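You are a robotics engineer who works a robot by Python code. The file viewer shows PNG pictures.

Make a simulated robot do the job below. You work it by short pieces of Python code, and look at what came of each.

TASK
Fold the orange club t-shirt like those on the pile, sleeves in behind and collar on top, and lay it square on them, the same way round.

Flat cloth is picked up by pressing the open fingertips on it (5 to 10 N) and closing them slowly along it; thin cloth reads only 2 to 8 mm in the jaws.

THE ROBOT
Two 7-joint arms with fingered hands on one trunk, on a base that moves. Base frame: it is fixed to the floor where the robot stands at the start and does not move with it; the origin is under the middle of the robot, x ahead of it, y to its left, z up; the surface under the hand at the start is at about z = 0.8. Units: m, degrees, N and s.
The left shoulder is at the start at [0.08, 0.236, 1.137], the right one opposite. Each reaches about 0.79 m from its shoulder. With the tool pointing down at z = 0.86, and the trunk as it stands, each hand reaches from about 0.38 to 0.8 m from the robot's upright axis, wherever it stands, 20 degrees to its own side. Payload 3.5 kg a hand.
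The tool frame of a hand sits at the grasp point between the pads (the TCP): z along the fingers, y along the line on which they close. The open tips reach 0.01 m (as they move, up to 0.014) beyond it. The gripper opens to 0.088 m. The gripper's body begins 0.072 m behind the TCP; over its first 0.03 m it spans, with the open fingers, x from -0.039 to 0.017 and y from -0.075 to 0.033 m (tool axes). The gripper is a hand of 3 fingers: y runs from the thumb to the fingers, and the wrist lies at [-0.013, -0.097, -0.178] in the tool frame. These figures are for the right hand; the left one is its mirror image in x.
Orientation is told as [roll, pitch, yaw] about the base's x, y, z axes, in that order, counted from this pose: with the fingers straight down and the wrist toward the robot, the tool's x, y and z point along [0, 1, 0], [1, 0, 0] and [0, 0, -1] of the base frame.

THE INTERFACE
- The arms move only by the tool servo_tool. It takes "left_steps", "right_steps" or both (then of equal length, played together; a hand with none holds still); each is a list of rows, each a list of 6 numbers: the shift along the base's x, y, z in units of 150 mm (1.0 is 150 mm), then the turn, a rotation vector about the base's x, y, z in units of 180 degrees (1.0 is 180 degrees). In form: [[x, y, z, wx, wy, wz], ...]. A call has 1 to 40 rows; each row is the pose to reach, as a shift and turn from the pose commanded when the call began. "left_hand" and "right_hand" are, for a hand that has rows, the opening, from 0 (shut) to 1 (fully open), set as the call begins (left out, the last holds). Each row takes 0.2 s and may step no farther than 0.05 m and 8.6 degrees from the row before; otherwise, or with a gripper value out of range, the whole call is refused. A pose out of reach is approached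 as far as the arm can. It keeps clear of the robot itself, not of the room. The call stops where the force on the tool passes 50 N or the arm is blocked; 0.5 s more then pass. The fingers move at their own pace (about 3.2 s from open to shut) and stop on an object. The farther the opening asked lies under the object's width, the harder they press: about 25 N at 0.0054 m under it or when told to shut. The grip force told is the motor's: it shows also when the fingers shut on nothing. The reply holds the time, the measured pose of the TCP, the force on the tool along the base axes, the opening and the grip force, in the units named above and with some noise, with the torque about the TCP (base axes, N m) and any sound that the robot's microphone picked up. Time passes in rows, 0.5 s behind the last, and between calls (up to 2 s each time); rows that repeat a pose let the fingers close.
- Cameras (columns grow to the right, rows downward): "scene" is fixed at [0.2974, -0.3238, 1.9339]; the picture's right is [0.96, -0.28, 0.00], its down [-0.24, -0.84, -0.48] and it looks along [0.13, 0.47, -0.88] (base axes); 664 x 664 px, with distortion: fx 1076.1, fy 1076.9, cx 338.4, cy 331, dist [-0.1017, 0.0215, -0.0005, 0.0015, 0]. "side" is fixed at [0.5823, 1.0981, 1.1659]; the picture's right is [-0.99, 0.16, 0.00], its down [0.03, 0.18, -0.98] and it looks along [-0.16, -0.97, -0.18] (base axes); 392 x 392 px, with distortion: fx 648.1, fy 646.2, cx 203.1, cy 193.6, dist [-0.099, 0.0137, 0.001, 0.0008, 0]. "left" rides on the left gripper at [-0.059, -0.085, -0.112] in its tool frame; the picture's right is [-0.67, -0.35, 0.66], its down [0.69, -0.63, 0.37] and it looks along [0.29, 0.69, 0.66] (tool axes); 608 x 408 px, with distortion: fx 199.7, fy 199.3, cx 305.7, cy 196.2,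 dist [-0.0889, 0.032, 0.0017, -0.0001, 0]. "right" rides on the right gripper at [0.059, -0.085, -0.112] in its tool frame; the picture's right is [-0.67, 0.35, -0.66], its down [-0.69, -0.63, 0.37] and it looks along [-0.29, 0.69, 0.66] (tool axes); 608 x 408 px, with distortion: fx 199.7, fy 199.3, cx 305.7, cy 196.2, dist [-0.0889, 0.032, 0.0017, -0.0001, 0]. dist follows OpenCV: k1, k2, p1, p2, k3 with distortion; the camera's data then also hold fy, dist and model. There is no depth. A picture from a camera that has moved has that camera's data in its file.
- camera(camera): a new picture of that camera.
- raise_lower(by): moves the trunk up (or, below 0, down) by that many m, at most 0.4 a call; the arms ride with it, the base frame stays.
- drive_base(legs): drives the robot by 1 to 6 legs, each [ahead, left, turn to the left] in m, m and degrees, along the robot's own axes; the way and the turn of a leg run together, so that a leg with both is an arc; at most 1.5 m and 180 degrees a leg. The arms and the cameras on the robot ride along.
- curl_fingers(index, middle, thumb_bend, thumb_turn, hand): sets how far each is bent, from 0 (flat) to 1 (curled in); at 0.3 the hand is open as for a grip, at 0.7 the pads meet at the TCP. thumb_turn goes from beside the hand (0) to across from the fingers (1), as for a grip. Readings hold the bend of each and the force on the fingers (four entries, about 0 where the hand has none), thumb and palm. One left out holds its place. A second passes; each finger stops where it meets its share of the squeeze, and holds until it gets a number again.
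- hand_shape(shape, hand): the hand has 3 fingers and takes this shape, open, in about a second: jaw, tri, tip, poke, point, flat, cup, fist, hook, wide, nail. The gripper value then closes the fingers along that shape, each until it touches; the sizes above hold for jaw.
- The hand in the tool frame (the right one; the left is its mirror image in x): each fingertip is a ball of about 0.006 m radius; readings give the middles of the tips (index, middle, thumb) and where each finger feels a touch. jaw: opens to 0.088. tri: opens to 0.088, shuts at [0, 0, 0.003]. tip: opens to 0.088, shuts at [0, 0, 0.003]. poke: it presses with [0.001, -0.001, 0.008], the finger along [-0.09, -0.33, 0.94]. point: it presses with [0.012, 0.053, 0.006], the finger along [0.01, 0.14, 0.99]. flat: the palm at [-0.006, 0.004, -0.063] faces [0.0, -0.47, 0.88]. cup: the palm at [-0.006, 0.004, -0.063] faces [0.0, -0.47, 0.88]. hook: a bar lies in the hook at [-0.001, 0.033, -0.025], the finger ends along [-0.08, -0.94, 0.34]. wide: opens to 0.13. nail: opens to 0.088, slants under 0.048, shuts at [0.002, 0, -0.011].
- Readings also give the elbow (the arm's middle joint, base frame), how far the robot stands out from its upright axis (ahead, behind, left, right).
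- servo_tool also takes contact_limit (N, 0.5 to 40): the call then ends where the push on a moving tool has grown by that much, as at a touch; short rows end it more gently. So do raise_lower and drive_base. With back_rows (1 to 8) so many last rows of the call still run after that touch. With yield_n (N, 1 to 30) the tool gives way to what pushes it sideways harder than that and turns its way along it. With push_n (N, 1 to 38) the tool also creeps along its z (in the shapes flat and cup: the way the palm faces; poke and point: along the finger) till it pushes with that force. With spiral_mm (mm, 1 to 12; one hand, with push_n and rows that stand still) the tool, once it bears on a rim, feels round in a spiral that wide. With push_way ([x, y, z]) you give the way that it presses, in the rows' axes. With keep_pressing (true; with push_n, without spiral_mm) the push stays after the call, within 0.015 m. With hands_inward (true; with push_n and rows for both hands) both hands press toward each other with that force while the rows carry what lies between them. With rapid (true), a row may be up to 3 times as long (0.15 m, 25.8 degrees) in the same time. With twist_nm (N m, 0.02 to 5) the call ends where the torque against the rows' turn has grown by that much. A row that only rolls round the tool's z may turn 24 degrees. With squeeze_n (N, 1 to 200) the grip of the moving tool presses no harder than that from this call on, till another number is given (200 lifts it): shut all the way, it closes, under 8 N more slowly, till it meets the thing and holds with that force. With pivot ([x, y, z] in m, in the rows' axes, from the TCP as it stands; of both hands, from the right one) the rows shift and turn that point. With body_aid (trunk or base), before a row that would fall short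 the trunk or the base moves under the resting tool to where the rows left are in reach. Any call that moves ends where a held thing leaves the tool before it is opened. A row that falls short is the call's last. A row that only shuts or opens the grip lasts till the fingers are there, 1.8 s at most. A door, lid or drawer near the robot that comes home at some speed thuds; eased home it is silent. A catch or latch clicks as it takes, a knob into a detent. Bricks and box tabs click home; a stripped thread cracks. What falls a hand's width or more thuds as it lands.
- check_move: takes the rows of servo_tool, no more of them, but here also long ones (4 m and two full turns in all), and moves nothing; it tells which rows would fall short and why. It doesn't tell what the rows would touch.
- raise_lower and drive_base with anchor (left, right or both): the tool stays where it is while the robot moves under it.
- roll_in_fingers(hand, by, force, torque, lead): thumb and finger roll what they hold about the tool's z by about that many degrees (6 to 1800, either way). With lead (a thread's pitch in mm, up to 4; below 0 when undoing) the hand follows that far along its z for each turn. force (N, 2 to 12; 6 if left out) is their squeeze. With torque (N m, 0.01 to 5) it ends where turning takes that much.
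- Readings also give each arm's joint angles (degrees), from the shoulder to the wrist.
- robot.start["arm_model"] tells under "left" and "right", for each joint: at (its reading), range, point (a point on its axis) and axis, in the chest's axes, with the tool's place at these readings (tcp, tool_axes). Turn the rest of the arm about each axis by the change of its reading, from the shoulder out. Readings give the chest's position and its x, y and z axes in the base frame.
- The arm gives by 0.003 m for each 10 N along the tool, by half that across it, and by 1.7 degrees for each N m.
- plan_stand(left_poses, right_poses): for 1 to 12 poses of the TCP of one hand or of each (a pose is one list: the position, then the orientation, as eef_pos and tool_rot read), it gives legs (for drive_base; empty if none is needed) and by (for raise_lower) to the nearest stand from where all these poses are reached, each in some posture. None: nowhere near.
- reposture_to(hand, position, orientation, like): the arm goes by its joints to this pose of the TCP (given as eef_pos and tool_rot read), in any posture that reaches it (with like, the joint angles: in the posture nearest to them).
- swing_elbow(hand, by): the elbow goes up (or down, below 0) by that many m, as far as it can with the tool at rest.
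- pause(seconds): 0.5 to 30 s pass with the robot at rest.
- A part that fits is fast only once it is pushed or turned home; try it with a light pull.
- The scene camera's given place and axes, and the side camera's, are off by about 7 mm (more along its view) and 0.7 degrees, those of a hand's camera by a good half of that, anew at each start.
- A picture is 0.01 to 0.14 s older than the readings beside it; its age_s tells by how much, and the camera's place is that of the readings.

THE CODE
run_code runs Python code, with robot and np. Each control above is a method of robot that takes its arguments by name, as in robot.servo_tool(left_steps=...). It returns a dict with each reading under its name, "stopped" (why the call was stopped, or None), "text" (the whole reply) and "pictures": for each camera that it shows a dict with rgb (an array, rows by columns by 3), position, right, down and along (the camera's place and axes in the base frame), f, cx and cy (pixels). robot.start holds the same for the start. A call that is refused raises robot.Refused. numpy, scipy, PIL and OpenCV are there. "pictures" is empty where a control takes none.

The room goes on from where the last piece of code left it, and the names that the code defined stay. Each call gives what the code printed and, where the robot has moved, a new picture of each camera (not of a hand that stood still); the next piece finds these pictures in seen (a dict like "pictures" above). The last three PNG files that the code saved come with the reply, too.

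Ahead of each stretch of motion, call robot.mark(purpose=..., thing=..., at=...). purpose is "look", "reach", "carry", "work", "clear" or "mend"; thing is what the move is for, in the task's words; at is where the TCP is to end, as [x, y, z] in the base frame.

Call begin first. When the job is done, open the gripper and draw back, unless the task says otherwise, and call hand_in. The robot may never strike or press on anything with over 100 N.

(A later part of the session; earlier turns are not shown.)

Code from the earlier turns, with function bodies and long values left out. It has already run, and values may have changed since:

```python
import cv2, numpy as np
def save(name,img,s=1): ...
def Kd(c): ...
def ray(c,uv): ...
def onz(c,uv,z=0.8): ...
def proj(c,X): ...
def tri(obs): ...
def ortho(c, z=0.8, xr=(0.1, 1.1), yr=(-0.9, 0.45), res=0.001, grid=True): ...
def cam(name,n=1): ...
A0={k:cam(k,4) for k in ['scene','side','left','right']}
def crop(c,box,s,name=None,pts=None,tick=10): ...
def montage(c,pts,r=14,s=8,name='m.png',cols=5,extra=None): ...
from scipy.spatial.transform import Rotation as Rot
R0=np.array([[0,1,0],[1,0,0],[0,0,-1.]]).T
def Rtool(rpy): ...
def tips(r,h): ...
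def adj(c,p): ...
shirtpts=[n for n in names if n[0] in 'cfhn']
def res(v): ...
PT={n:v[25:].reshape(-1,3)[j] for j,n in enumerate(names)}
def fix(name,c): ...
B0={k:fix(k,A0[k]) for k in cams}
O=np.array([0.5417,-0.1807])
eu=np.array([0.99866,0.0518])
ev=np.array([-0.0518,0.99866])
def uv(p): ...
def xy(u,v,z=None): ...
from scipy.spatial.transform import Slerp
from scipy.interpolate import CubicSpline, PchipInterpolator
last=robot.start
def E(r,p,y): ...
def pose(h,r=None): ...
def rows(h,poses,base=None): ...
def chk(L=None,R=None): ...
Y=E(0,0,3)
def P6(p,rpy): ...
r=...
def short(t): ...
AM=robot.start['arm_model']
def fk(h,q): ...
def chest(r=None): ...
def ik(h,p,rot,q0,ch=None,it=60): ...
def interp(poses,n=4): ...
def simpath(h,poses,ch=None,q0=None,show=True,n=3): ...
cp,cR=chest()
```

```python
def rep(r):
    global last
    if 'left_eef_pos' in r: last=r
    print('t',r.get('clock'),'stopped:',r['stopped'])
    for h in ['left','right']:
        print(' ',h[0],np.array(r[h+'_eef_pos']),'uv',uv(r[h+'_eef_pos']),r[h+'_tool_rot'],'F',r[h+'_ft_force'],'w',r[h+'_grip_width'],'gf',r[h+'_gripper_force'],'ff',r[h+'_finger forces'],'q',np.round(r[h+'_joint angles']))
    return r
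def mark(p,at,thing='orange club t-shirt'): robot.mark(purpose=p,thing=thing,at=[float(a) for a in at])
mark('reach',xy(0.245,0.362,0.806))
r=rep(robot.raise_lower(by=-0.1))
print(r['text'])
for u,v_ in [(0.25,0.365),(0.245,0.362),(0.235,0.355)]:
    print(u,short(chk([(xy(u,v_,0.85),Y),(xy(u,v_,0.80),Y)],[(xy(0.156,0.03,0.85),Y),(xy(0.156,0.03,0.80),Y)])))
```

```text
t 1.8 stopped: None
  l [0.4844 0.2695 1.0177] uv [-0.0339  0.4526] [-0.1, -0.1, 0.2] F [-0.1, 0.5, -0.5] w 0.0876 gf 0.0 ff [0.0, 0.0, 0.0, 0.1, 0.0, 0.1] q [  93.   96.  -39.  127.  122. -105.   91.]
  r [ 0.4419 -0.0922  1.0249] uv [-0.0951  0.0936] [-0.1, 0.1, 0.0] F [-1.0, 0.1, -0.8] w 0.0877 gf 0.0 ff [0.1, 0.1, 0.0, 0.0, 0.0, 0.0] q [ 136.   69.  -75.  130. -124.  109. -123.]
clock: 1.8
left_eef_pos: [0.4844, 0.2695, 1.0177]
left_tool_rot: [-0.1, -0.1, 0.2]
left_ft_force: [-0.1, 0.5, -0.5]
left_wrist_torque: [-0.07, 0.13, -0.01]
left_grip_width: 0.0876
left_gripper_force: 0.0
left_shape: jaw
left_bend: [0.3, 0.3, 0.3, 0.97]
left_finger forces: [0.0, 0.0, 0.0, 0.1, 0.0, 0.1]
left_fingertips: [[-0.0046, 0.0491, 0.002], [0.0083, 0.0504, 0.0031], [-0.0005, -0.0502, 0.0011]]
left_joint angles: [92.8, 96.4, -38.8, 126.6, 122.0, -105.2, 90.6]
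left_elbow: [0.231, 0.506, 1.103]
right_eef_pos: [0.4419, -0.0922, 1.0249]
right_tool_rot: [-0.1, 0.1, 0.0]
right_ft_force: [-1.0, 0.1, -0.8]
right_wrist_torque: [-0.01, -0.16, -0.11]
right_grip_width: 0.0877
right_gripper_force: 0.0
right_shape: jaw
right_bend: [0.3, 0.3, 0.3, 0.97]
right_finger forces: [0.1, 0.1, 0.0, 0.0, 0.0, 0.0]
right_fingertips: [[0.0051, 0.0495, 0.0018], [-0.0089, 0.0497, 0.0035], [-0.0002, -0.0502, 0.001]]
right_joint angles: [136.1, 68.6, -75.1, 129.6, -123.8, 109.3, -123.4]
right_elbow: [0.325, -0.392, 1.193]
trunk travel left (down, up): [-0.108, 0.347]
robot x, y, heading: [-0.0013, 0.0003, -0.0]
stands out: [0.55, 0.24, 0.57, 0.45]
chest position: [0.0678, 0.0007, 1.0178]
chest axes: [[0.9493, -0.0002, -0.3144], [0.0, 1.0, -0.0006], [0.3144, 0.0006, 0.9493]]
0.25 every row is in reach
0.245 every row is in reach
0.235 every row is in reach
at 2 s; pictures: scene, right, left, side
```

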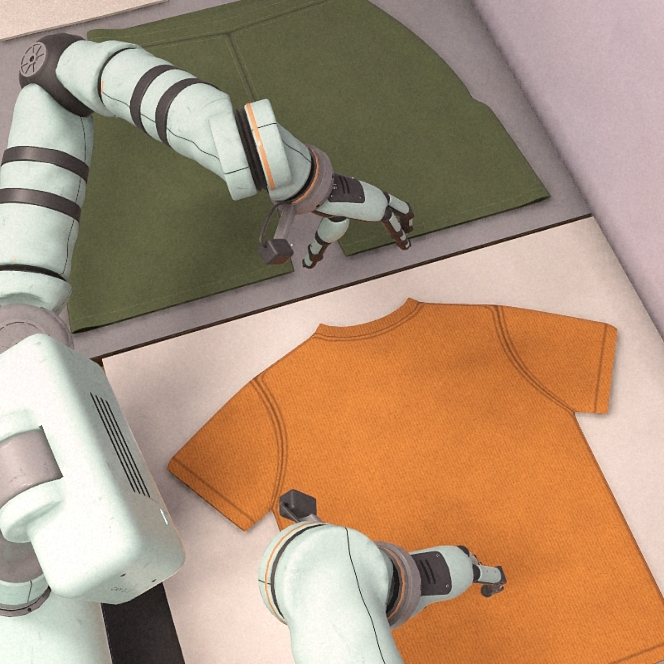

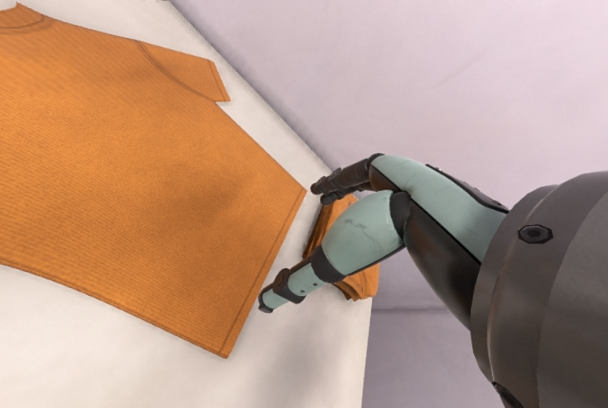

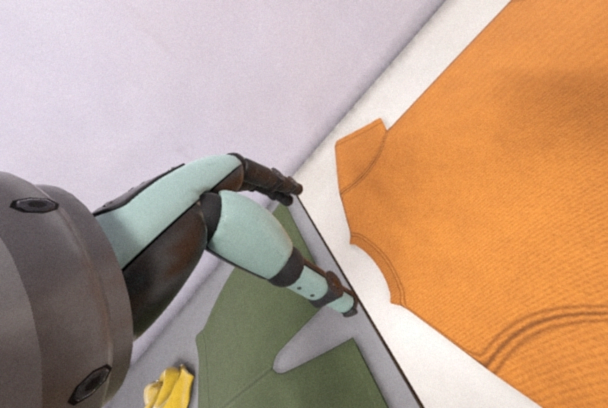

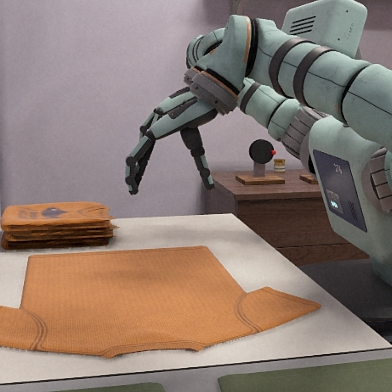

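```python
def curve(h,way,n,start=None,ease=True):
    """smooth path from the present pose through way=[(p,Rot),...]; n rows"""
    P=[start or pose(h)]+list(way)
    X=np.array([p for p,r in P],float)
    d=np.linalg.norm(np.diff(X,axis=0),axis=1)+np.array([0.15*(b[1]*a[1].inv()).magnitude() for a,b in zip(P[:-1],P[1:])])+1e-6
    s=np.r_[0,np.cumsum(d)]/d.sum()
    f=PchipInterpolator(s,X) ;sl=Slerp(s,Rot.concatenate([r for p,r in P]))
    t=np.arange(1,n+1)/n
    if ease: t=0.45*t+0.55*(0.5-0.5*np.cos(np.pi*t))
    t=np.clip(t,0,1)
    return [(f(a),sl([a])[0]) for a in t]
def maxstep(h,T):
    P=[pose(h)]+T
    return max(np.linalg.norm(b[0]-a[0]) for a,b in zip(P[:-1],P[1:])),max(np.degrees((b[1]*a[1].inv()).magnitude()) for a,b in zip(P[:-1],P[1:]))
def go(L=None,R=None,lh=None,rh=None,check=True,**kw):
    if L: kw['left_steps']=rows('left',L)
    if R: kw['right_steps']=rows('right',R)
    if check:
        t=robot.check_move(**{k:v for k,v in kw.items() if k.endswith('_steps')})['text']
        if 'every row is in reach' not in t: print(t); raise Exception('reach')
    if lh is not None: kw['left_hand']=lh
    if rh is not None: kw['right_hand']=rh
    return rep(robot.servo_tool(**kw))
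gl=xy(0.246,0.365,0.83);gr=xy(0.154,0.028,0.83)
L=curve('left',[(xy(0.2,0.38,0.89),Y),(gl,Y)],13);R=curve('right',[(xy(0.12,0.035,0.89),Y),(gr,Y)],13)
print(maxstep('left',L),maxstep('right',R))
mark('reach',xy(0.246,0.365,0.806))
r=go(L,R,0.36,0.36)
print(r['left_fingertips'],r['right_fingertips'])
def look(names=('scene','side','left','right'),n=2):
    return {k:fix(k,cam(k,n)) for k in names}
C=look()
def overlay(c,X,name,box=None,s=3):
    box=box or (0,0,c['rgb'].shape[1],c['rgb'].shape[0])
    crop(c,box,s,name,pts=proj(c,X),tick=20)
shirt0=np.array([PT[n] for n in shirtpts])
for h in ['left','right']:
    T=tips(r,h);G=T.copy();G[:,2]=0.803;print(h,uv(T))
    overlay(C[h],np.r_[G,shirt0],h+'.png',(130,80,480,408),3)
```

```text
(np.float64(0.03520633064374408), np.float64(0.35982968714275076)) (np.float64(0.032769026727362156), np.float64(0.3813254184186158))
t 5.5 stopped: None
  l [0.7704 0.1956 0.8284] uv [0.2479 0.3639] [0.0, 0.1, 3.1] F [-1.7, 0.1, -0.4] w 0.0324 gf 0.1 ff [0.1, 0.0, 0.0, 0.1, 0.0, 0.0] q [ 90.  42. -51.  58.  74. -80.  60.]
  r [ 0.6939 -0.1457  0.8297] uv [0.1538 0.0271] [0.0, 0.1, 3.1] F [-1.5, -1.4, 0.8] w 0.032 gf 0.0 ff [0.1, 0.1, 0.1, 0.1, 0.0, 0.0] q [ 105.   55.  -84.   86. -134.   69. -138.]
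[[-0.0046, 0.0208, 0.003], [0.0084, 0.0221, 0.0034], [0.0004, -0.0228, 0.0015]] [[0.0048, 0.0219, 0.0026], [-0.0091, 0.0217, 0.0028], [-0.0006, -0.0218, 0.0014]]
left [[0.2687 0.3594]
 [0.27   0.3724]
 [0.2251 0.3643]]
right [[0.1757 0.0319]
 [0.1755 0.018 ]
 [0.132  0.0264]]
at 6 s; pictures: scene, right, left, side, left.png, right.png
```

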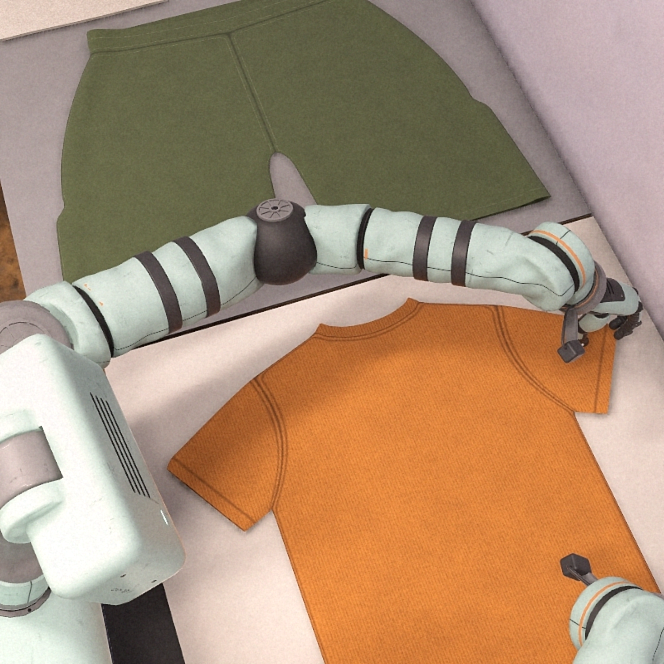

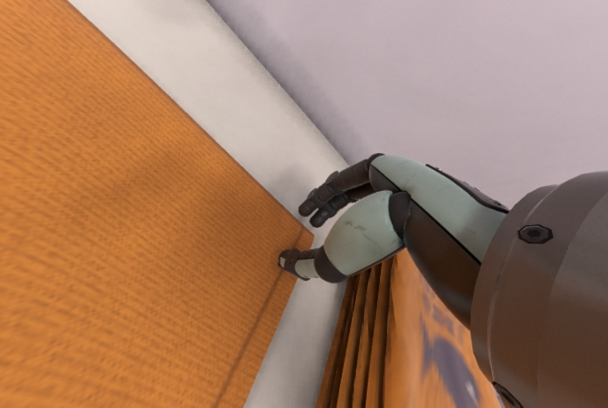

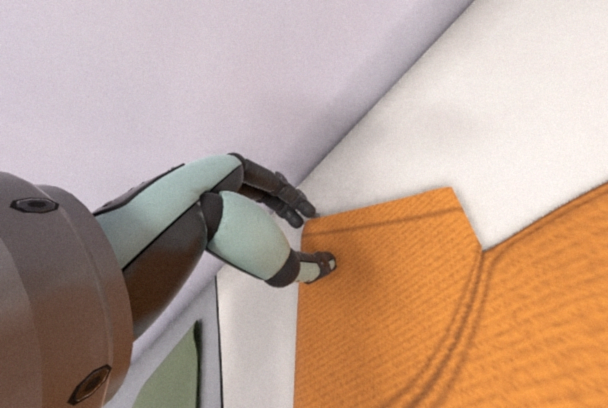

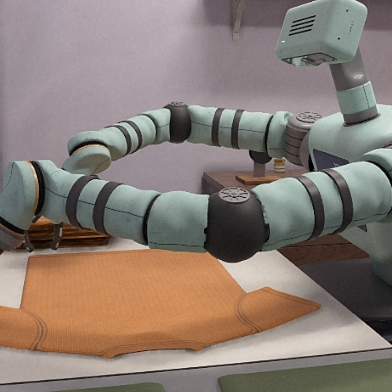

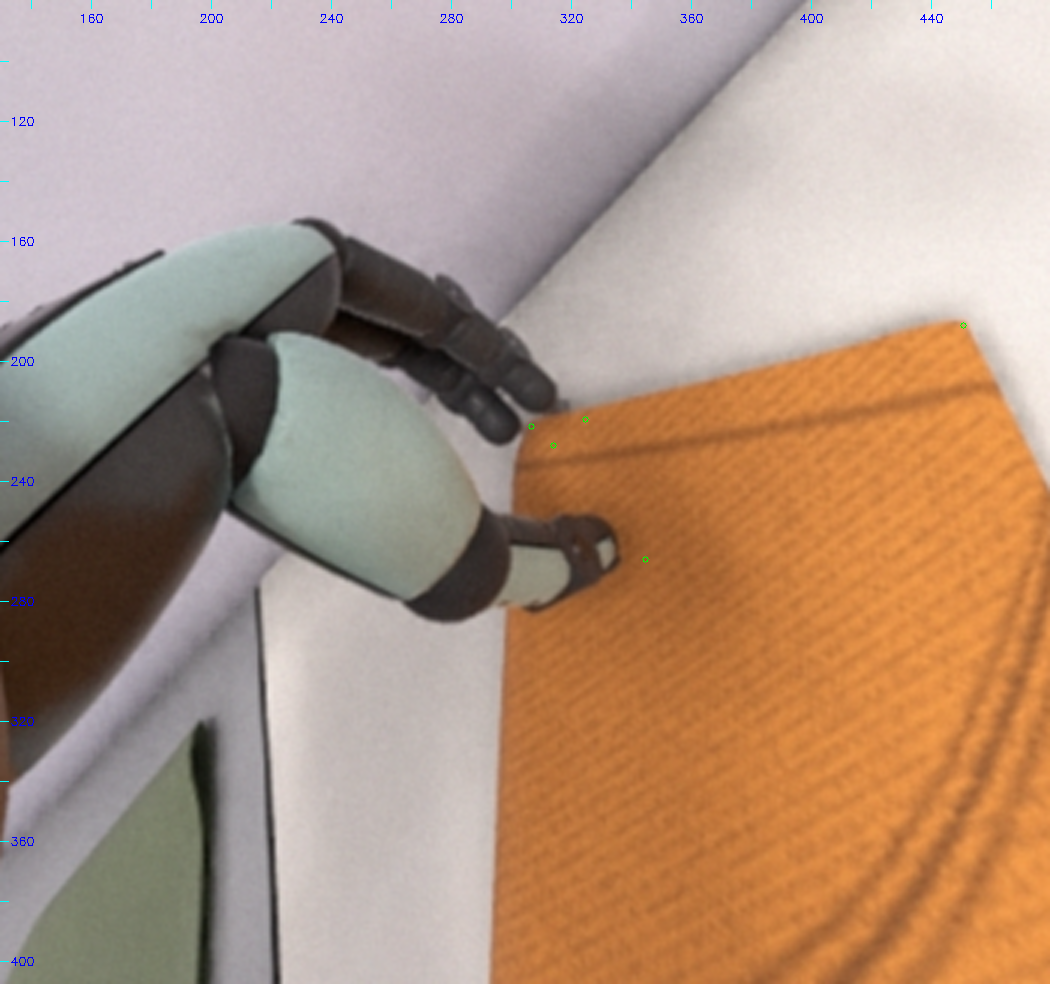

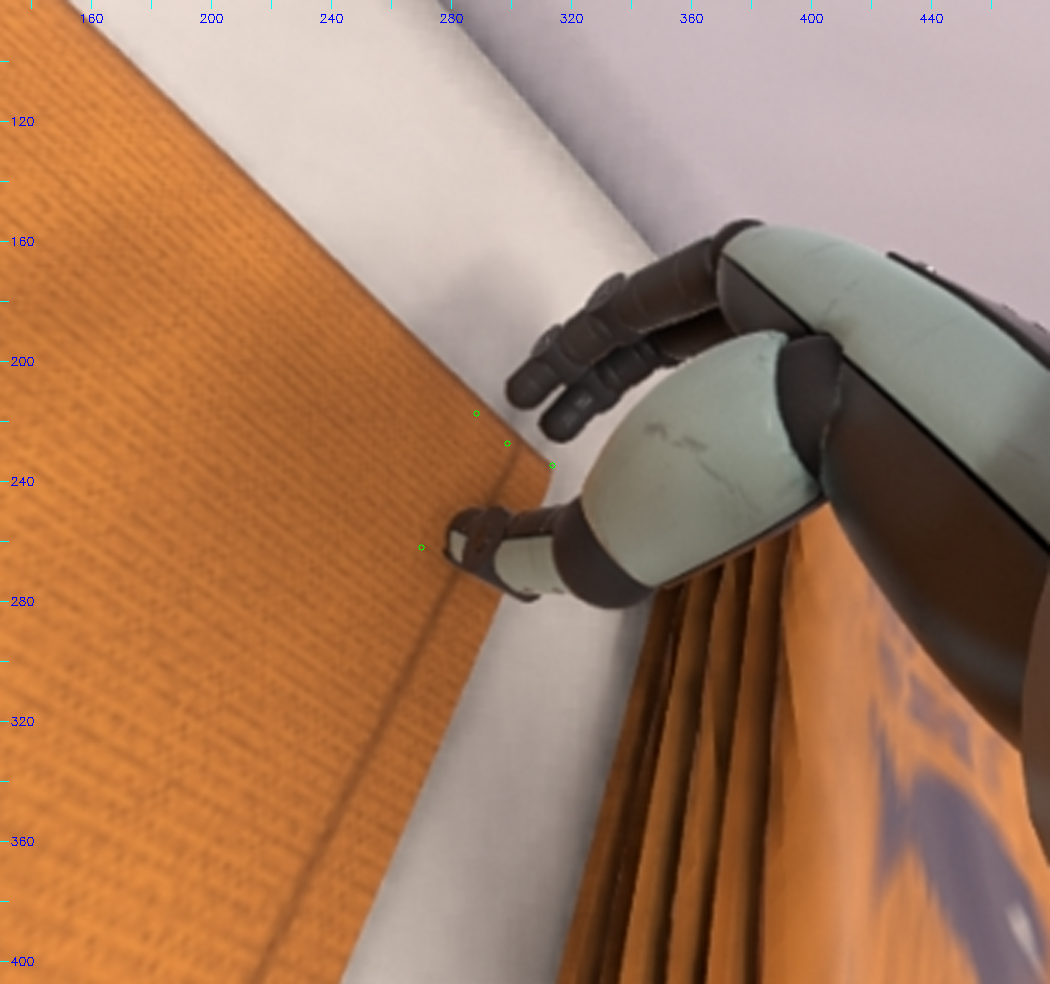

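```python
pl,rl=pose('left');pr,rr=pose('right')
L=[(pl+np.r_[-0.003*eu,-0.008]*min(1,(i+1)/2),rl) for i in range(10)]
R=[(pr+np.r_[0,0,-0.008]*min(1,(i+1)/2),rr) for i in range(10)]
r=go(L,R,push_n=7)
print(r['text'])
```

```text
t 7.8 stopped: None
  l [0.7666 0.1957 0.8116] uv [0.2441 0.3642] [-0.1, -0.1, 3.0] F [0.0, -0.9, 6.6] w 0.0308 gf 0.0 ff [0.0, 0.0, 0.1, 0.0, 0.0, 0.1] q [ 88.  42. -52.  58.  73. -78.  61.]
  r [ 0.6934 -0.1456  0.8109] uv [0.1533 0.0272] [0.1, 0.1, 3.0] F [-0.9, -1.1, 8.8] w 0.0304 gf 0.1 ff [0.1, 0.0, 0.1, 0.1, 0.0, 0.0] q [ 103.   54.  -85.   85. -135.   67. -137.]
clock: 7.8
left_eef_pos: [0.7666, 0.1957, 0.8116]
left_tool_rot: [-0.1, -0.1, 3.0]
left_ft_force: [0.0, -0.9, 6.6]
left_mean force: [-0.13, -0.54, 5.63]
left_wrist_torque: [-0.09, -0.07, 0.13]
left_grip_width: 0.0308
left_gripper_force: 0.0
left_shape: jaw
left_bend: [0.55, 0.55, 0.57, 1.0]
left_finger forces: [0.0, 0.0, 0.1, 0.0, 0.0, 0.1]
left_fingertips: [[-0.0053, 0.0223, 0.0031], [0.0088, 0.0214, 0.0042], [-0.0009, -0.0223, 0.0034]]
left_joint angles: [88.4, 41.6, -51.5, 58.5, 72.8, -78.3, 60.6]
left_elbow: [0.409, 0.331, 0.968]
right_eef_pos: [0.6934, -0.1456, 0.8109]
right_tool_rot: [0.1, 0.1, 3.0]
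right_ft_force: [-0.9, -1.1, 8.8]
right_mean force: [-0.66, -0.3, 4.38]
right_wrist_torque: [0.1, 0.14, 0.2]
right_grip_width: 0.0304
right_gripper_force: 0.1
right_shape: jaw
right_bend: [0.56, 0.56, 0.57, 1.0]
right_finger forces: [0.1, 0.0, 0.1, 0.1, 0.0, 0.0]
right_fingertips: [[0.0048, 0.0219, 0.0026], [-0.0091, 0.0217, 0.0028], [-0.0002, -0.023, 0.0029]]
right_joint angles: [102.6, 54.2, -84.6, 84.6, -134.9, 67.3, -136.9]
right_elbow: [0.398, -0.367, 1.043]
left joints allow a turn about the tool's z of: [50.0, -50.0]
right joints allow a turn about the tool's z of: [90.0, -20.0]
trunk travel left (down, up): [-0.108, 0.347]
robot x, y, heading: [-0.0014, 0.0003, -0.0]
stands out: [0.82, 0.24, 0.4, 0.44]
chest position: [0.0674, -0.0001, 1.0179]
chest axes: [[0.9495, 0.0, -0.3138], [0.0, 1.0, 0.0001], [0.3138, -0.0001, 0.9495]]
at 8 s; pictures: scene, right, left, side
```

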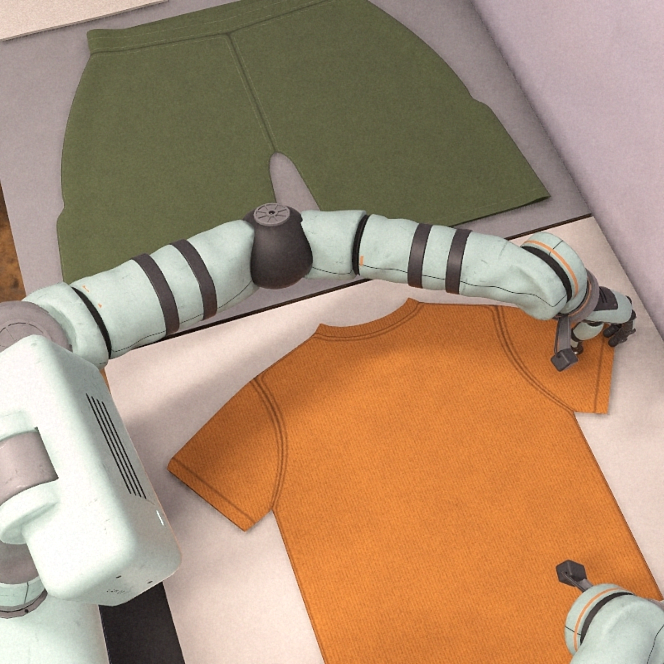

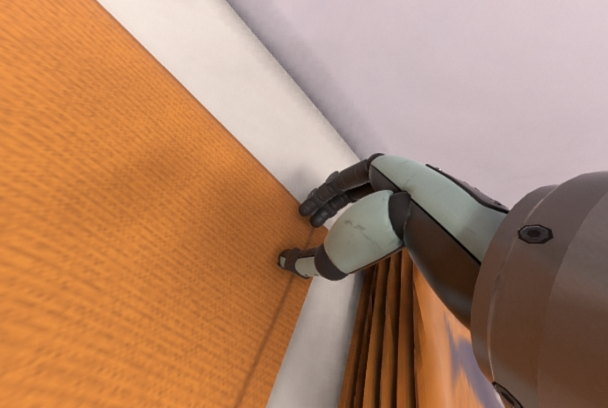

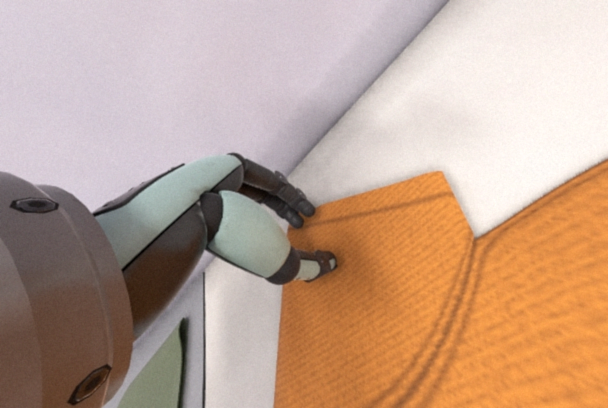

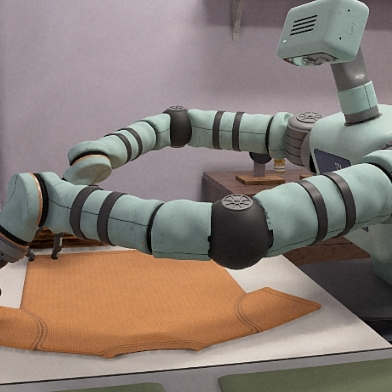

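```python
pl,rl=pose('left');pr,rr=pose('right')
sh=[min(1,(i+1)/5.5)*0.012 for i in range(8)]
L=[(pl+np.r_[-s*eu,0],rl) for s in sh];R=[(pr+np.r_[-s*eu,0],rr) for s in sh]
r=go(L,R,0,0,push_n=7)
print(r['text'])
C=look(('left','right'))
crop(C['left'],(230,150,400,320),5,'left.png',tick=20);crop(C['right'],(220,150,390,320),5,'right.png',tick=20);
```

```text
t 10.2 stopped: None
  l [0.7546 0.1945 0.812 ] uv [0.2321 0.3637] [-0.1, -0.1, 3.1] F [-0.6, 0.5, 6.9] w 0.0 gf 25.4 ff [0.0, 0.0, 0.1, 0.1, 0.0, 0.1] q [ 87.  44. -51.  64.  73. -80.  64.]
  r [ 0.6818 -0.1462  0.8114] uv [0.1417 0.0272] [0.1, 0.0, 3.1] F [-0.9, 0.2, 6.6] w 0.0 gf 24.4 ff [0.1, 0.0, 0.1, 0.0, 0.0, 0.1] q [ 103.   56.  -85.   88. -136.   68. -135.]
clock: 10.2
left_eef_pos: [0.7546, 0.1945, 0.812]
left_tool_rot: [-0.1, -0.1, 3.1]
left_ft_force: [-0.6, 0.5, 6.9]
left_mean force: [0.65, -0.82, 6.74]
left_wrist_torque: [-0.07, 0.03, -0.08]
left_grip_width: 0.0
left_gripper_force: 25.4
left_shape: jaw
left_bend: [0.69, 0.71, 0.7, 1.0]
left_finger forces: [0.0, 0.0, 0.1, 0.1, 0.0, 0.1]
left_fingertips: [[-0.0047, 0.0027, 0.0038], [0.0107, 0.0012, 0.0046], [0.0004, -0.0068, 0.0035]]
left_joint angles: [87.0, 43.6, -51.4, 63.8, 73.0, -80.3, 64.1]
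left_elbow: [0.404, 0.342, 0.966]
right_eef_pos: [0.6818, -0.1462, 0.8114]
right_tool_rot: [0.1, 0.0, 3.1]
right_ft_force: [-0.9, 0.2, 6.6]
right_mean force: [0.32, 0.06, 7.68]
right_wrist_torque: [0.07, 0.02, 0.0]
right_grip_width: 0.0
right_gripper_force: 24.4
right_shape: jaw
right_bend: [0.71, 0.71, 0.7, 1.0]
right_finger forces: [0.1, 0.0, 0.1, 0.0, 0.0, 0.1]
right_fingertips: [[0.0062, 0.0009, 0.0025], [-0.0095, 0.0019, 0.0032], [-0.0004, -0.0081, 0.0029]]
right_joint angles: [102.6, 55.9, -84.9, 88.4, -136.4, 68.0, -134.8]
right_elbow: [0.394, -0.374, 1.045]
left joints allow a turn about the tool's z of: [60.0, -60.0]
right joints allow a turn about the tool's z of: [100.0, -20.0]
trunk travel left (down, up): [-0.108, 0.347]
robot x, y, heading: [-0.0014, 0.0003, -0.0]
stands out: [0.79, 0.24, 0.42, 0.45]
chest position: [0.0672, -0.0003, 1.0179]
chest axes: [[0.9495, 0.0, -0.3137], [0.0001, 1.0, 0.0003], [0.3137, -0.0003, 0.9495]]
at 11 s; pictures: scene, right, left, side, left.png, right.png
```

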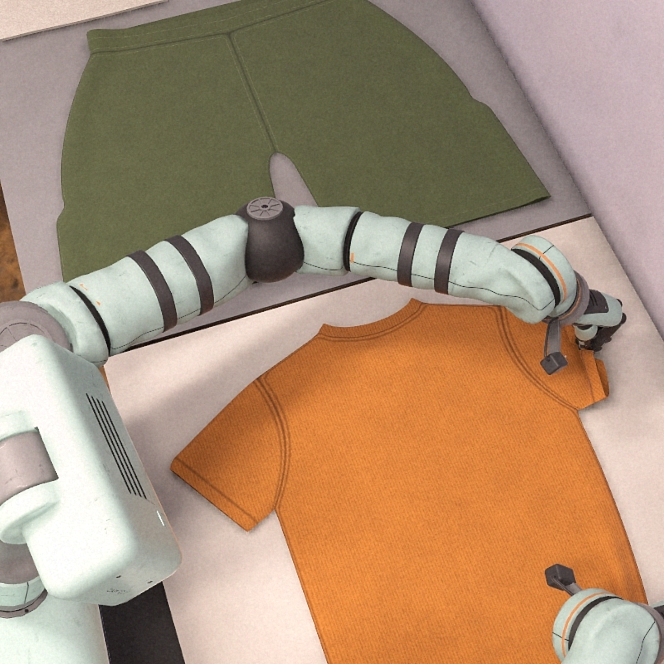

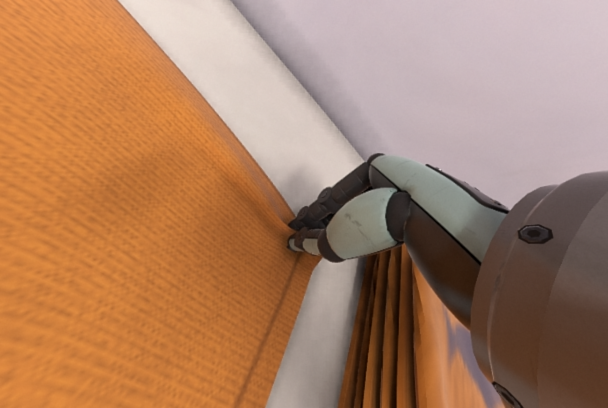

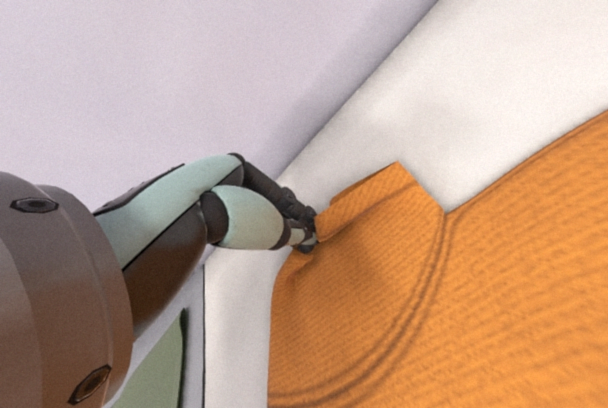

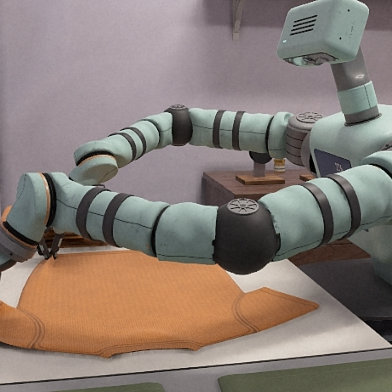

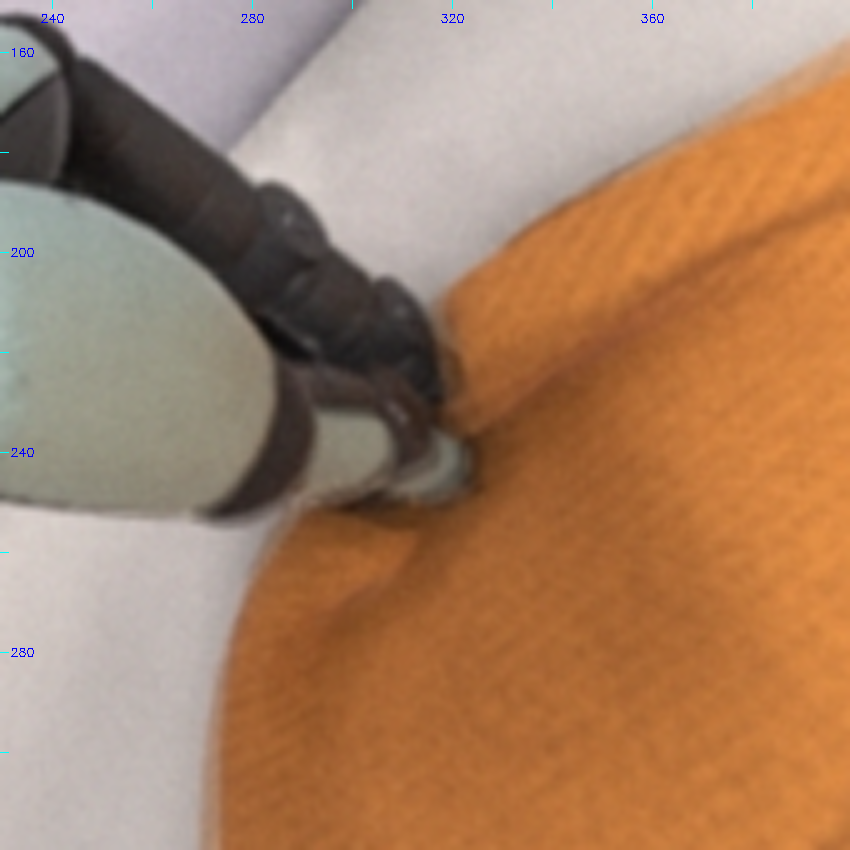

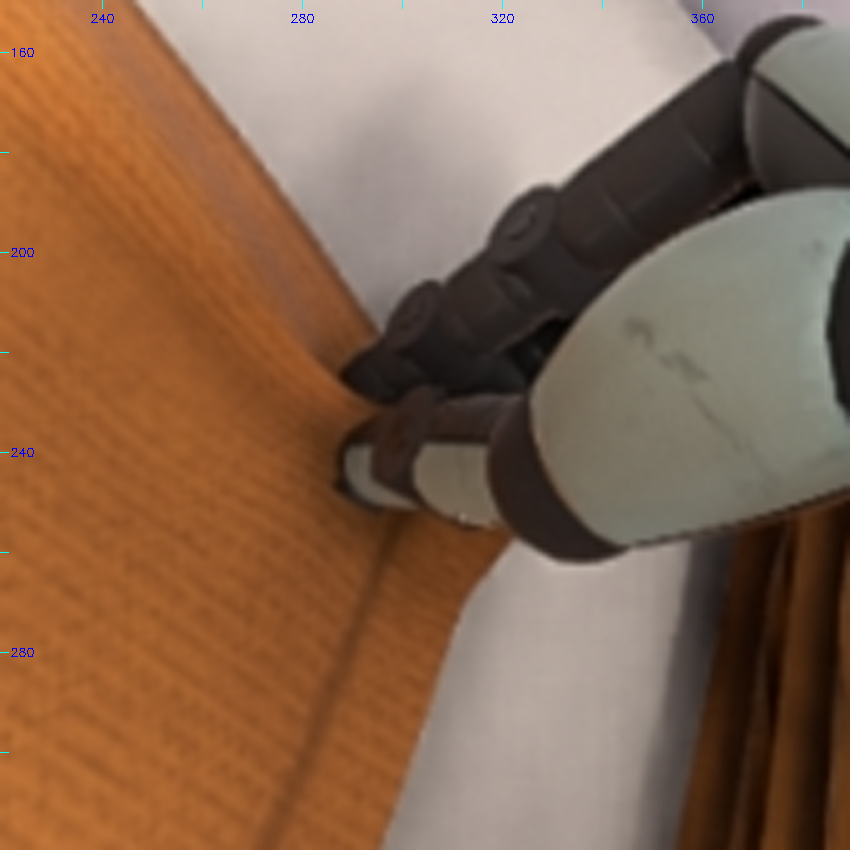

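```python
pl,rl=pose('left');pr,rr=pose('right')
FU=0.106
def arc(u0,v0,f,th,z0=0.812,kz=0.95,rz=None):
    rad=u0-f; rz=abs(rad)*kz if rz is None else rz
    return xy(f+rad*np.cos(np.radians(th)),v0,z0+rz*np.sin(np.radians(th)))
ul,vl=uv(pl);ur,vr=uv(pr)
ths=[5,13,24,36,48,58]
L=[(arc(ul,vl,FU,t),rl) for t in ths];R=[(arc(ur,vr,FU,t,rz=0.04),rr) for t in ths]
mark('work',xy(2*FU-ul,vl,0.825))
r=go(L,R)
```

```text
t 13.0 stopped: None
  l [0.6943 0.1918 0.9112] uv [0.1717 0.3641] [0.0, 0.1, 3.1] F [-0.5, 0.2, 0.6] w 0.0 gf 25.1 ff [0.0, 0.0, 0.1, 0.0, 0.0, 0.1] q [  91.   54.  -48.   85.   87. -100.   80.]
  r [ 0.6659 -0.147   0.8428] uv [0.1258 0.0272] [0.0, 0.1, 3.1] F [-0.3, 1.3, -1.1] w 0.0 gf 25.1 ff [0.0, 0.1, 0.0, 0.1, 0.1, 0.0] q [ 106.   60.  -85.   94. -135.   72. -135.]
at 13 s; pictures: scene, right, left, side
```

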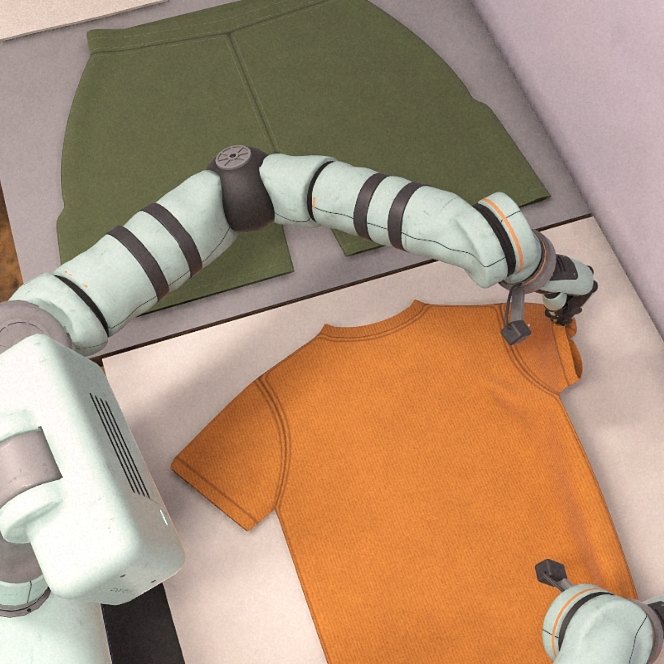

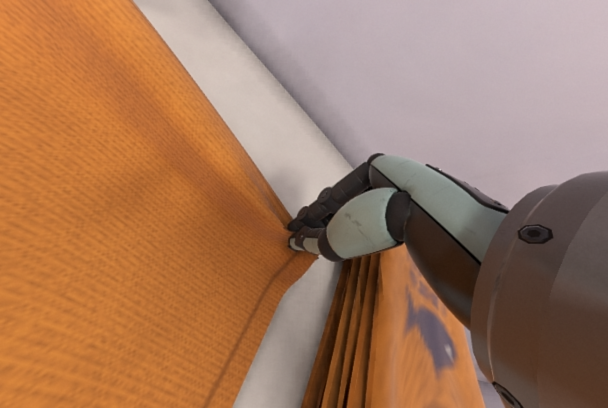

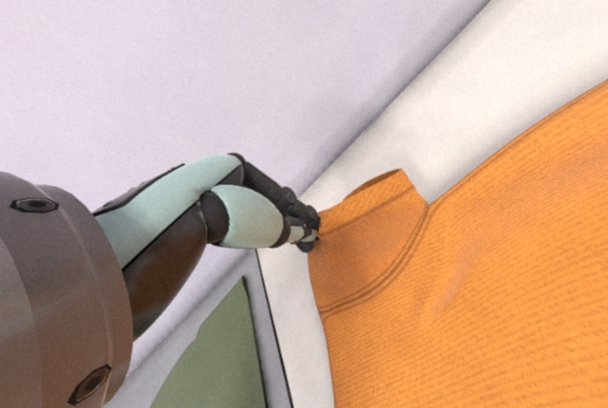

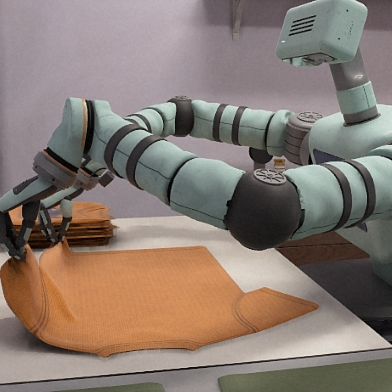

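```python
ths=[68,80,93,106,119,131,142,151,158,162]
def Yp(p,y=3): return E(0,0,y)*E(0,p,0)
L=[(arc(ul,vl,FU,t,kz=0.9),Yp(-20*(i+1)/10)) for i,t in enumerate(ths)]
R=[(arc(ur,vr,FU,t,rz=0.036)+np.r_[-0.008*eu,0.010]*(i+1)/10,Yp(-20*(i+1)/10)) for i,t in enumerate(ths)]
print(uv(L[-1][0]),L[-1][0],uv(R[-1][0]),R[-1][0])
r=go(L,R)
def uvgrid(c,z=0.803,ur=(-0.32,0.32),vr=(-0.1,0.56),res=0.0007,name=None):
    us=np.arange(ur[1],ur[0],-res);vs=np.arange(vr[1],vr[0],-res)
    U,V=np.meshgrid(us,vs,indexing='ij')
    X=O+U.reshape(-1,1)*eu+V.reshape(-1,1)*ev
    p=proj(c,np.c_[X,np.full(len(X),z)]).astype(np.float32)
    im=np.ascontiguousarray(cv2.remap(c['rgb'],p[:,0].reshape(U.shape),p[:,1].reshape(U.shape),cv2.INTER_CUBIC))
    ov=im.copy()
    for u in np.arange(np.ceil(ur[0]*20)/20,ur[1],0.05):
        k=int(round((ur[1]-u)/res));cv2.line(ov,(0,k),(im.shape[1],k),(0,255,255),1);cv2.putText(im,'%.2f'%u,(2,k-2),0,0.45,(0,0,255),1)
    for v in np.arange(np.ceil(vr[0]*20)/20,vr[1],0.05):
        k=int(round((vr[1]-v)/res));cv2.line(ov,(k,0),(k,im.shape[0]),(0,255,255),1);cv2.putText(im,'%.2f'%v,(k+2,14),0,0.45,(0,0,255),1)
    im=cv2.addWeighted(im,0.75,ov,0.25,0)
    if name: save(name,im)
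    return im
C=look()
uvgrid(C['scene'],0.81,name='a.png');crop(C['side'],(0,180,330,392),4,'b.png',tick=20);
```

```text
[-0.0139  0.3637] [0.509  0.1818 0.8471] [0.064  0.0272] [ 0.6043 -0.1502  0.8331]
right hand would fall short: row 9, 10 (row 9: joint 5 at its end (1 is at the shoulder); short by 0.004 m and 2.0 degrees; another posture of the arm reaches the last pose; with body_aid the robot looks for a place from which the rows are in reach)
left fingertips at the last pose, as now bent (base frame): [[0.514, 0.175, 0.844], [0.508, 0.191, 0.844], [0.512, 0.184, 0.846]]
right fingertips at the last pose, as now bent (base frame): [[0.605, -0.144, 0.83], [0.607, -0.159, 0.831], [0.598, -0.151, 0.828]]
Traceback (most recent call last):
  File "code16", line 7, in <module>
    r=go(L,R)
  File "code12", line 21, in go
    if 'every row is in reach' not in t: print(t); raise Exception('reach')
                                                   ^^^^^^^^^^^^^^^^^^^^^^^^
Exception: reach
at 13 s; pictures: scene, side
```

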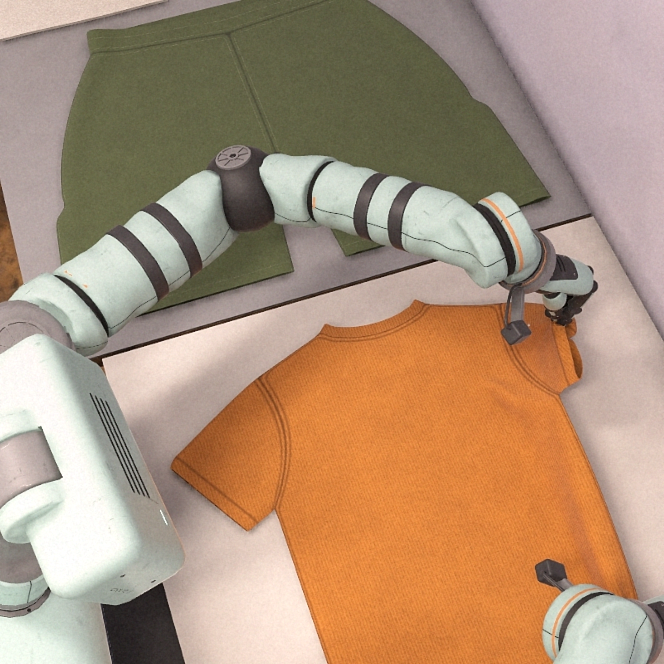

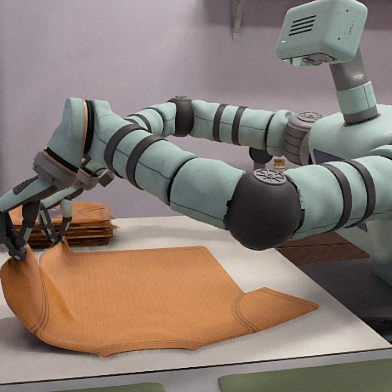

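```python
R=[(arc(ur,vr,FU,t,rz=0.036)+np.r_[-0.008*eu,0.010]*(i+1)/10,Yp(-10*(i+1)/10)) for i,t in enumerate(ths)]
r=go(L,R)
def uvgrid(c,z=0.803,ur=(-0.32,0.32),vr=(-0.1,0.56),res=0.0007,name=None):
    us=np.arange(ur[1],ur[0],-res);vs=np.arange(vr[1],vr[0],-res)
    U,V=np.meshgrid(us,vs,indexing='ij')
    X=O+U.reshape(-1,1)*eu+V.reshape(-1,1)*ev
    p=proj(c,np.c_[X,np.full(len(X),z)]).astype(np.float32)
    im=np.ascontiguousarray(cv2.remap(c['rgb'],p[:,0].reshape(U.shape),p[:,1].reshape(U.shape),cv2.INTER_CUBIC))
    ov=im.copy()
    for u in np.arange(np.ceil(ur[0]*20)/20,ur[1],0.05):
        k=int(round((ur[1]-u)/res));cv2.line(ov,(0,k),(im.shape[1],k),(0,255,255),1);cv2.putText(im,'%.2f'%u,(2,k-2),0,0.45,(0,0,255),1)
    for v in np.arange(np.ceil(vr[0]*20)/20,vr[1],0.05):
        k=int(round((vr[1]-v)/res));cv2.line(ov,(k,0),(k,im.shape[0]),(0,255,255),1);cv2.putText(im,'%.2f'%v,(k+2,14),0,0.45,(0,0,255),1)
    im=cv2.addWeighted(im,0.75,ov,0.25,0)
    if name: save(name,im)
    return im
C=look()
uvgrid(C['scene'],0.81,name='a.png');crop(C['side'],(0,180,330,392),4,'b.png',tick=20);
```

```text
t 15.6 stopped: None
  l [0.5084 0.1816 0.8471] uv [-0.0145  0.3635] [0.2, -20.0, 2.7] F [-2.3, -0.2, 1.1] w 0.0 gf 25.2 ff [0.1, 0.0, 0.0, 0.1, 0.0, 0.0] q [  71.   71.  -54.  144.   61. -112.  124.]
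  r [ 0.6038 -0.1501  0.8334] uv [0.0636 0.0273] [0.2, -10.2, 3.0] F [-0.7, 0.3, 0.2] w 0.0 gf 24.9 ff [0.1, 0.0, 0.0, 0.0, 0.0, 0.1] q [ 103.   68.  -86.  118. -158.   76. -115.]
at 16 s; pictures: scene, right, left, side, a.png, b.png
```

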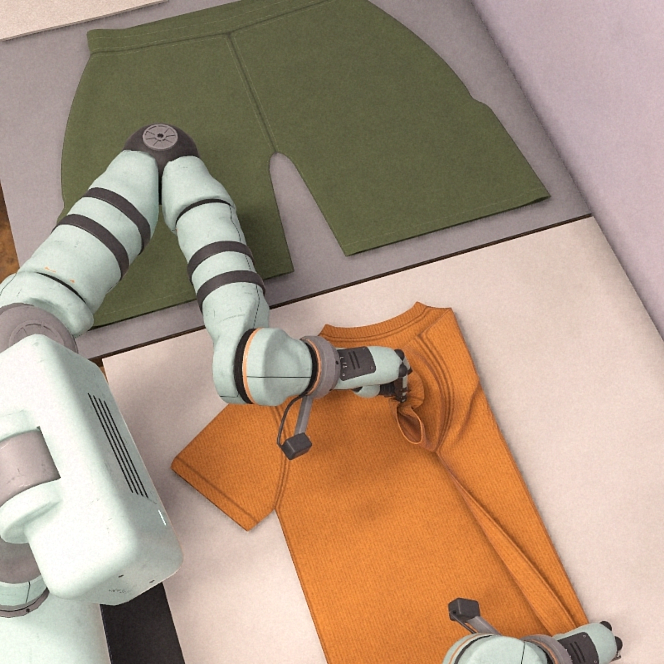

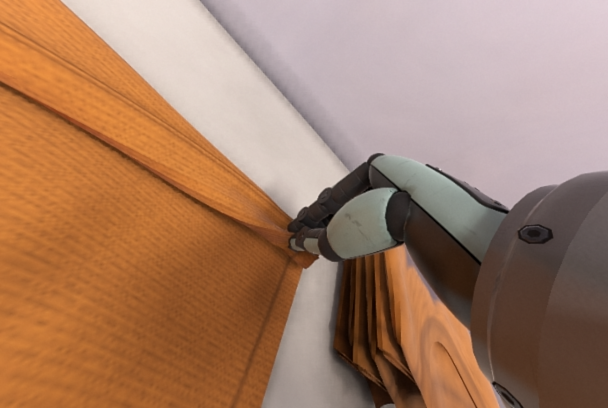

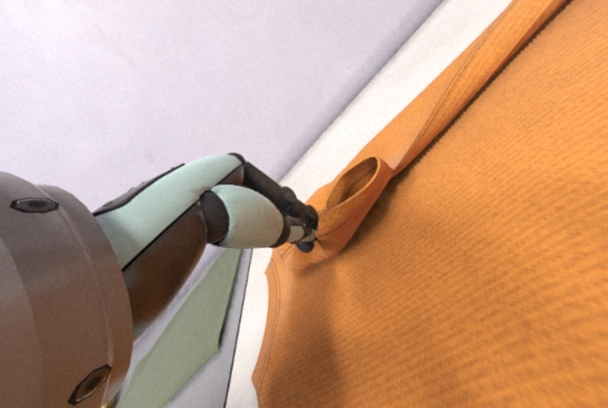

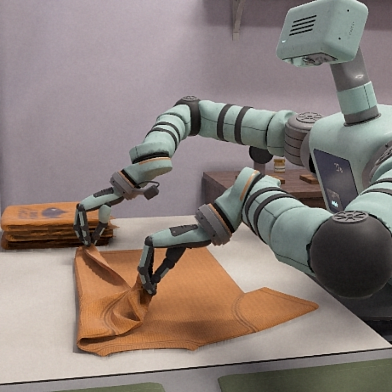

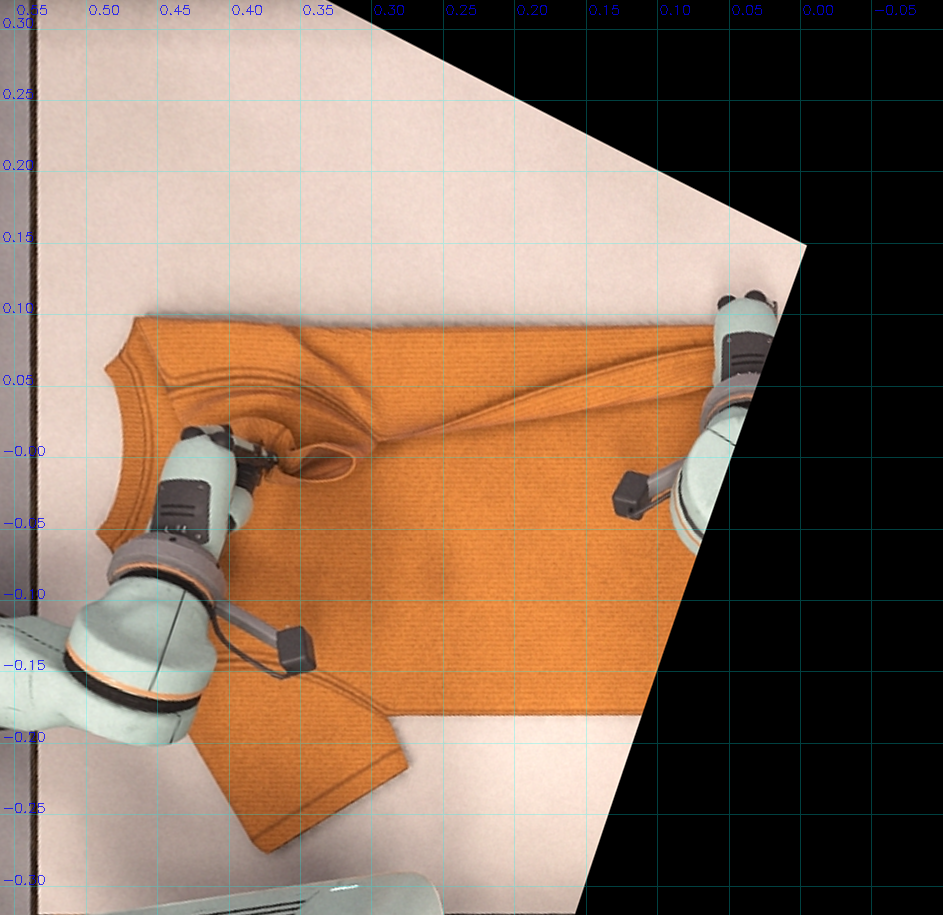

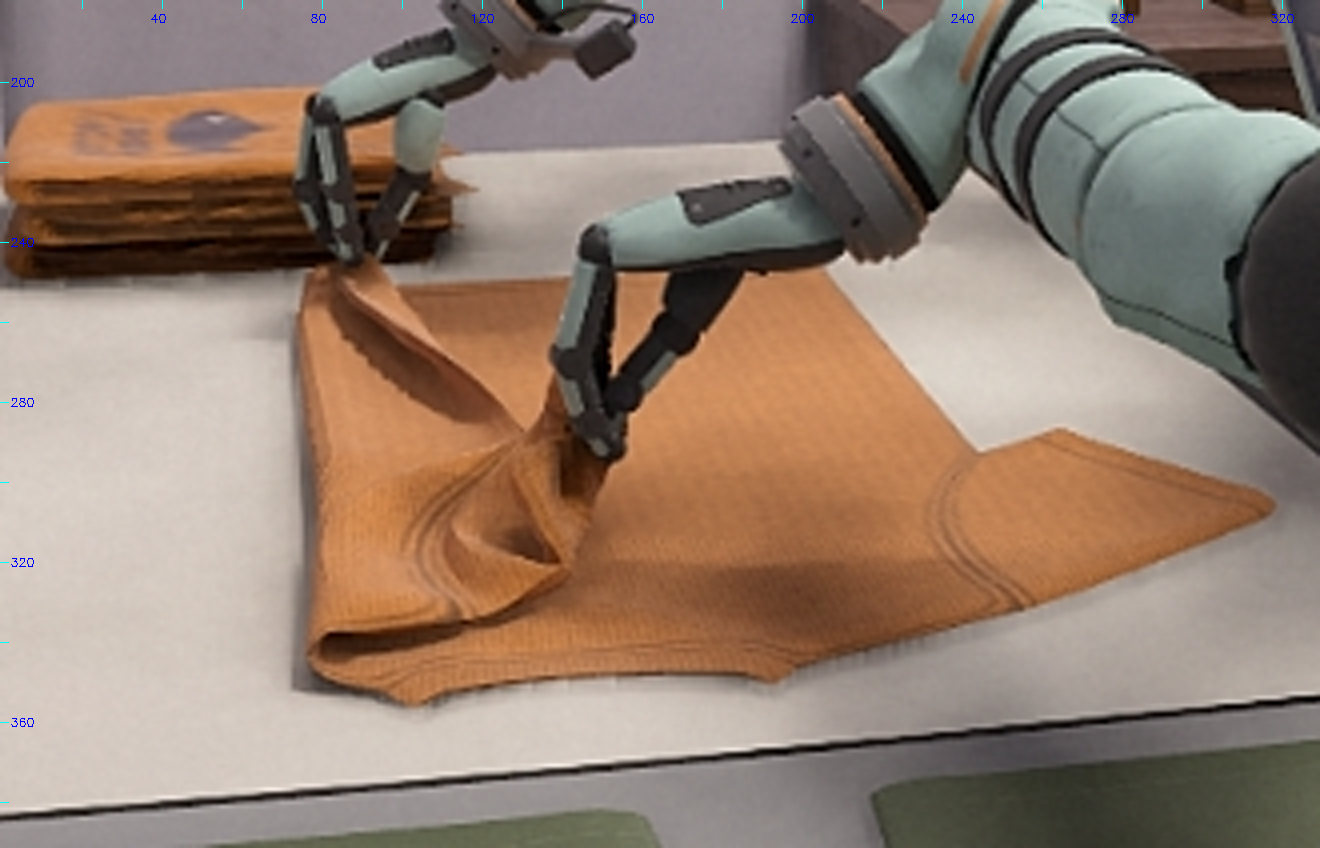

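```python
C1=C
crop(C['right'],(320,230,500,408),6,'a.png',tick=10)
save('b.png',ortho(C['right'],0.856,xr=(0.45,0.9),yr=(-0.55,-0.15),res=0.0005))
save('c.png',ortho(B0['right'],0.856,xr=(0.45,0.9),yr=(-0.55,-0.15),res=0.0005))
```

```text
at 16 s; pictures: a.png, b.png, c.png
```

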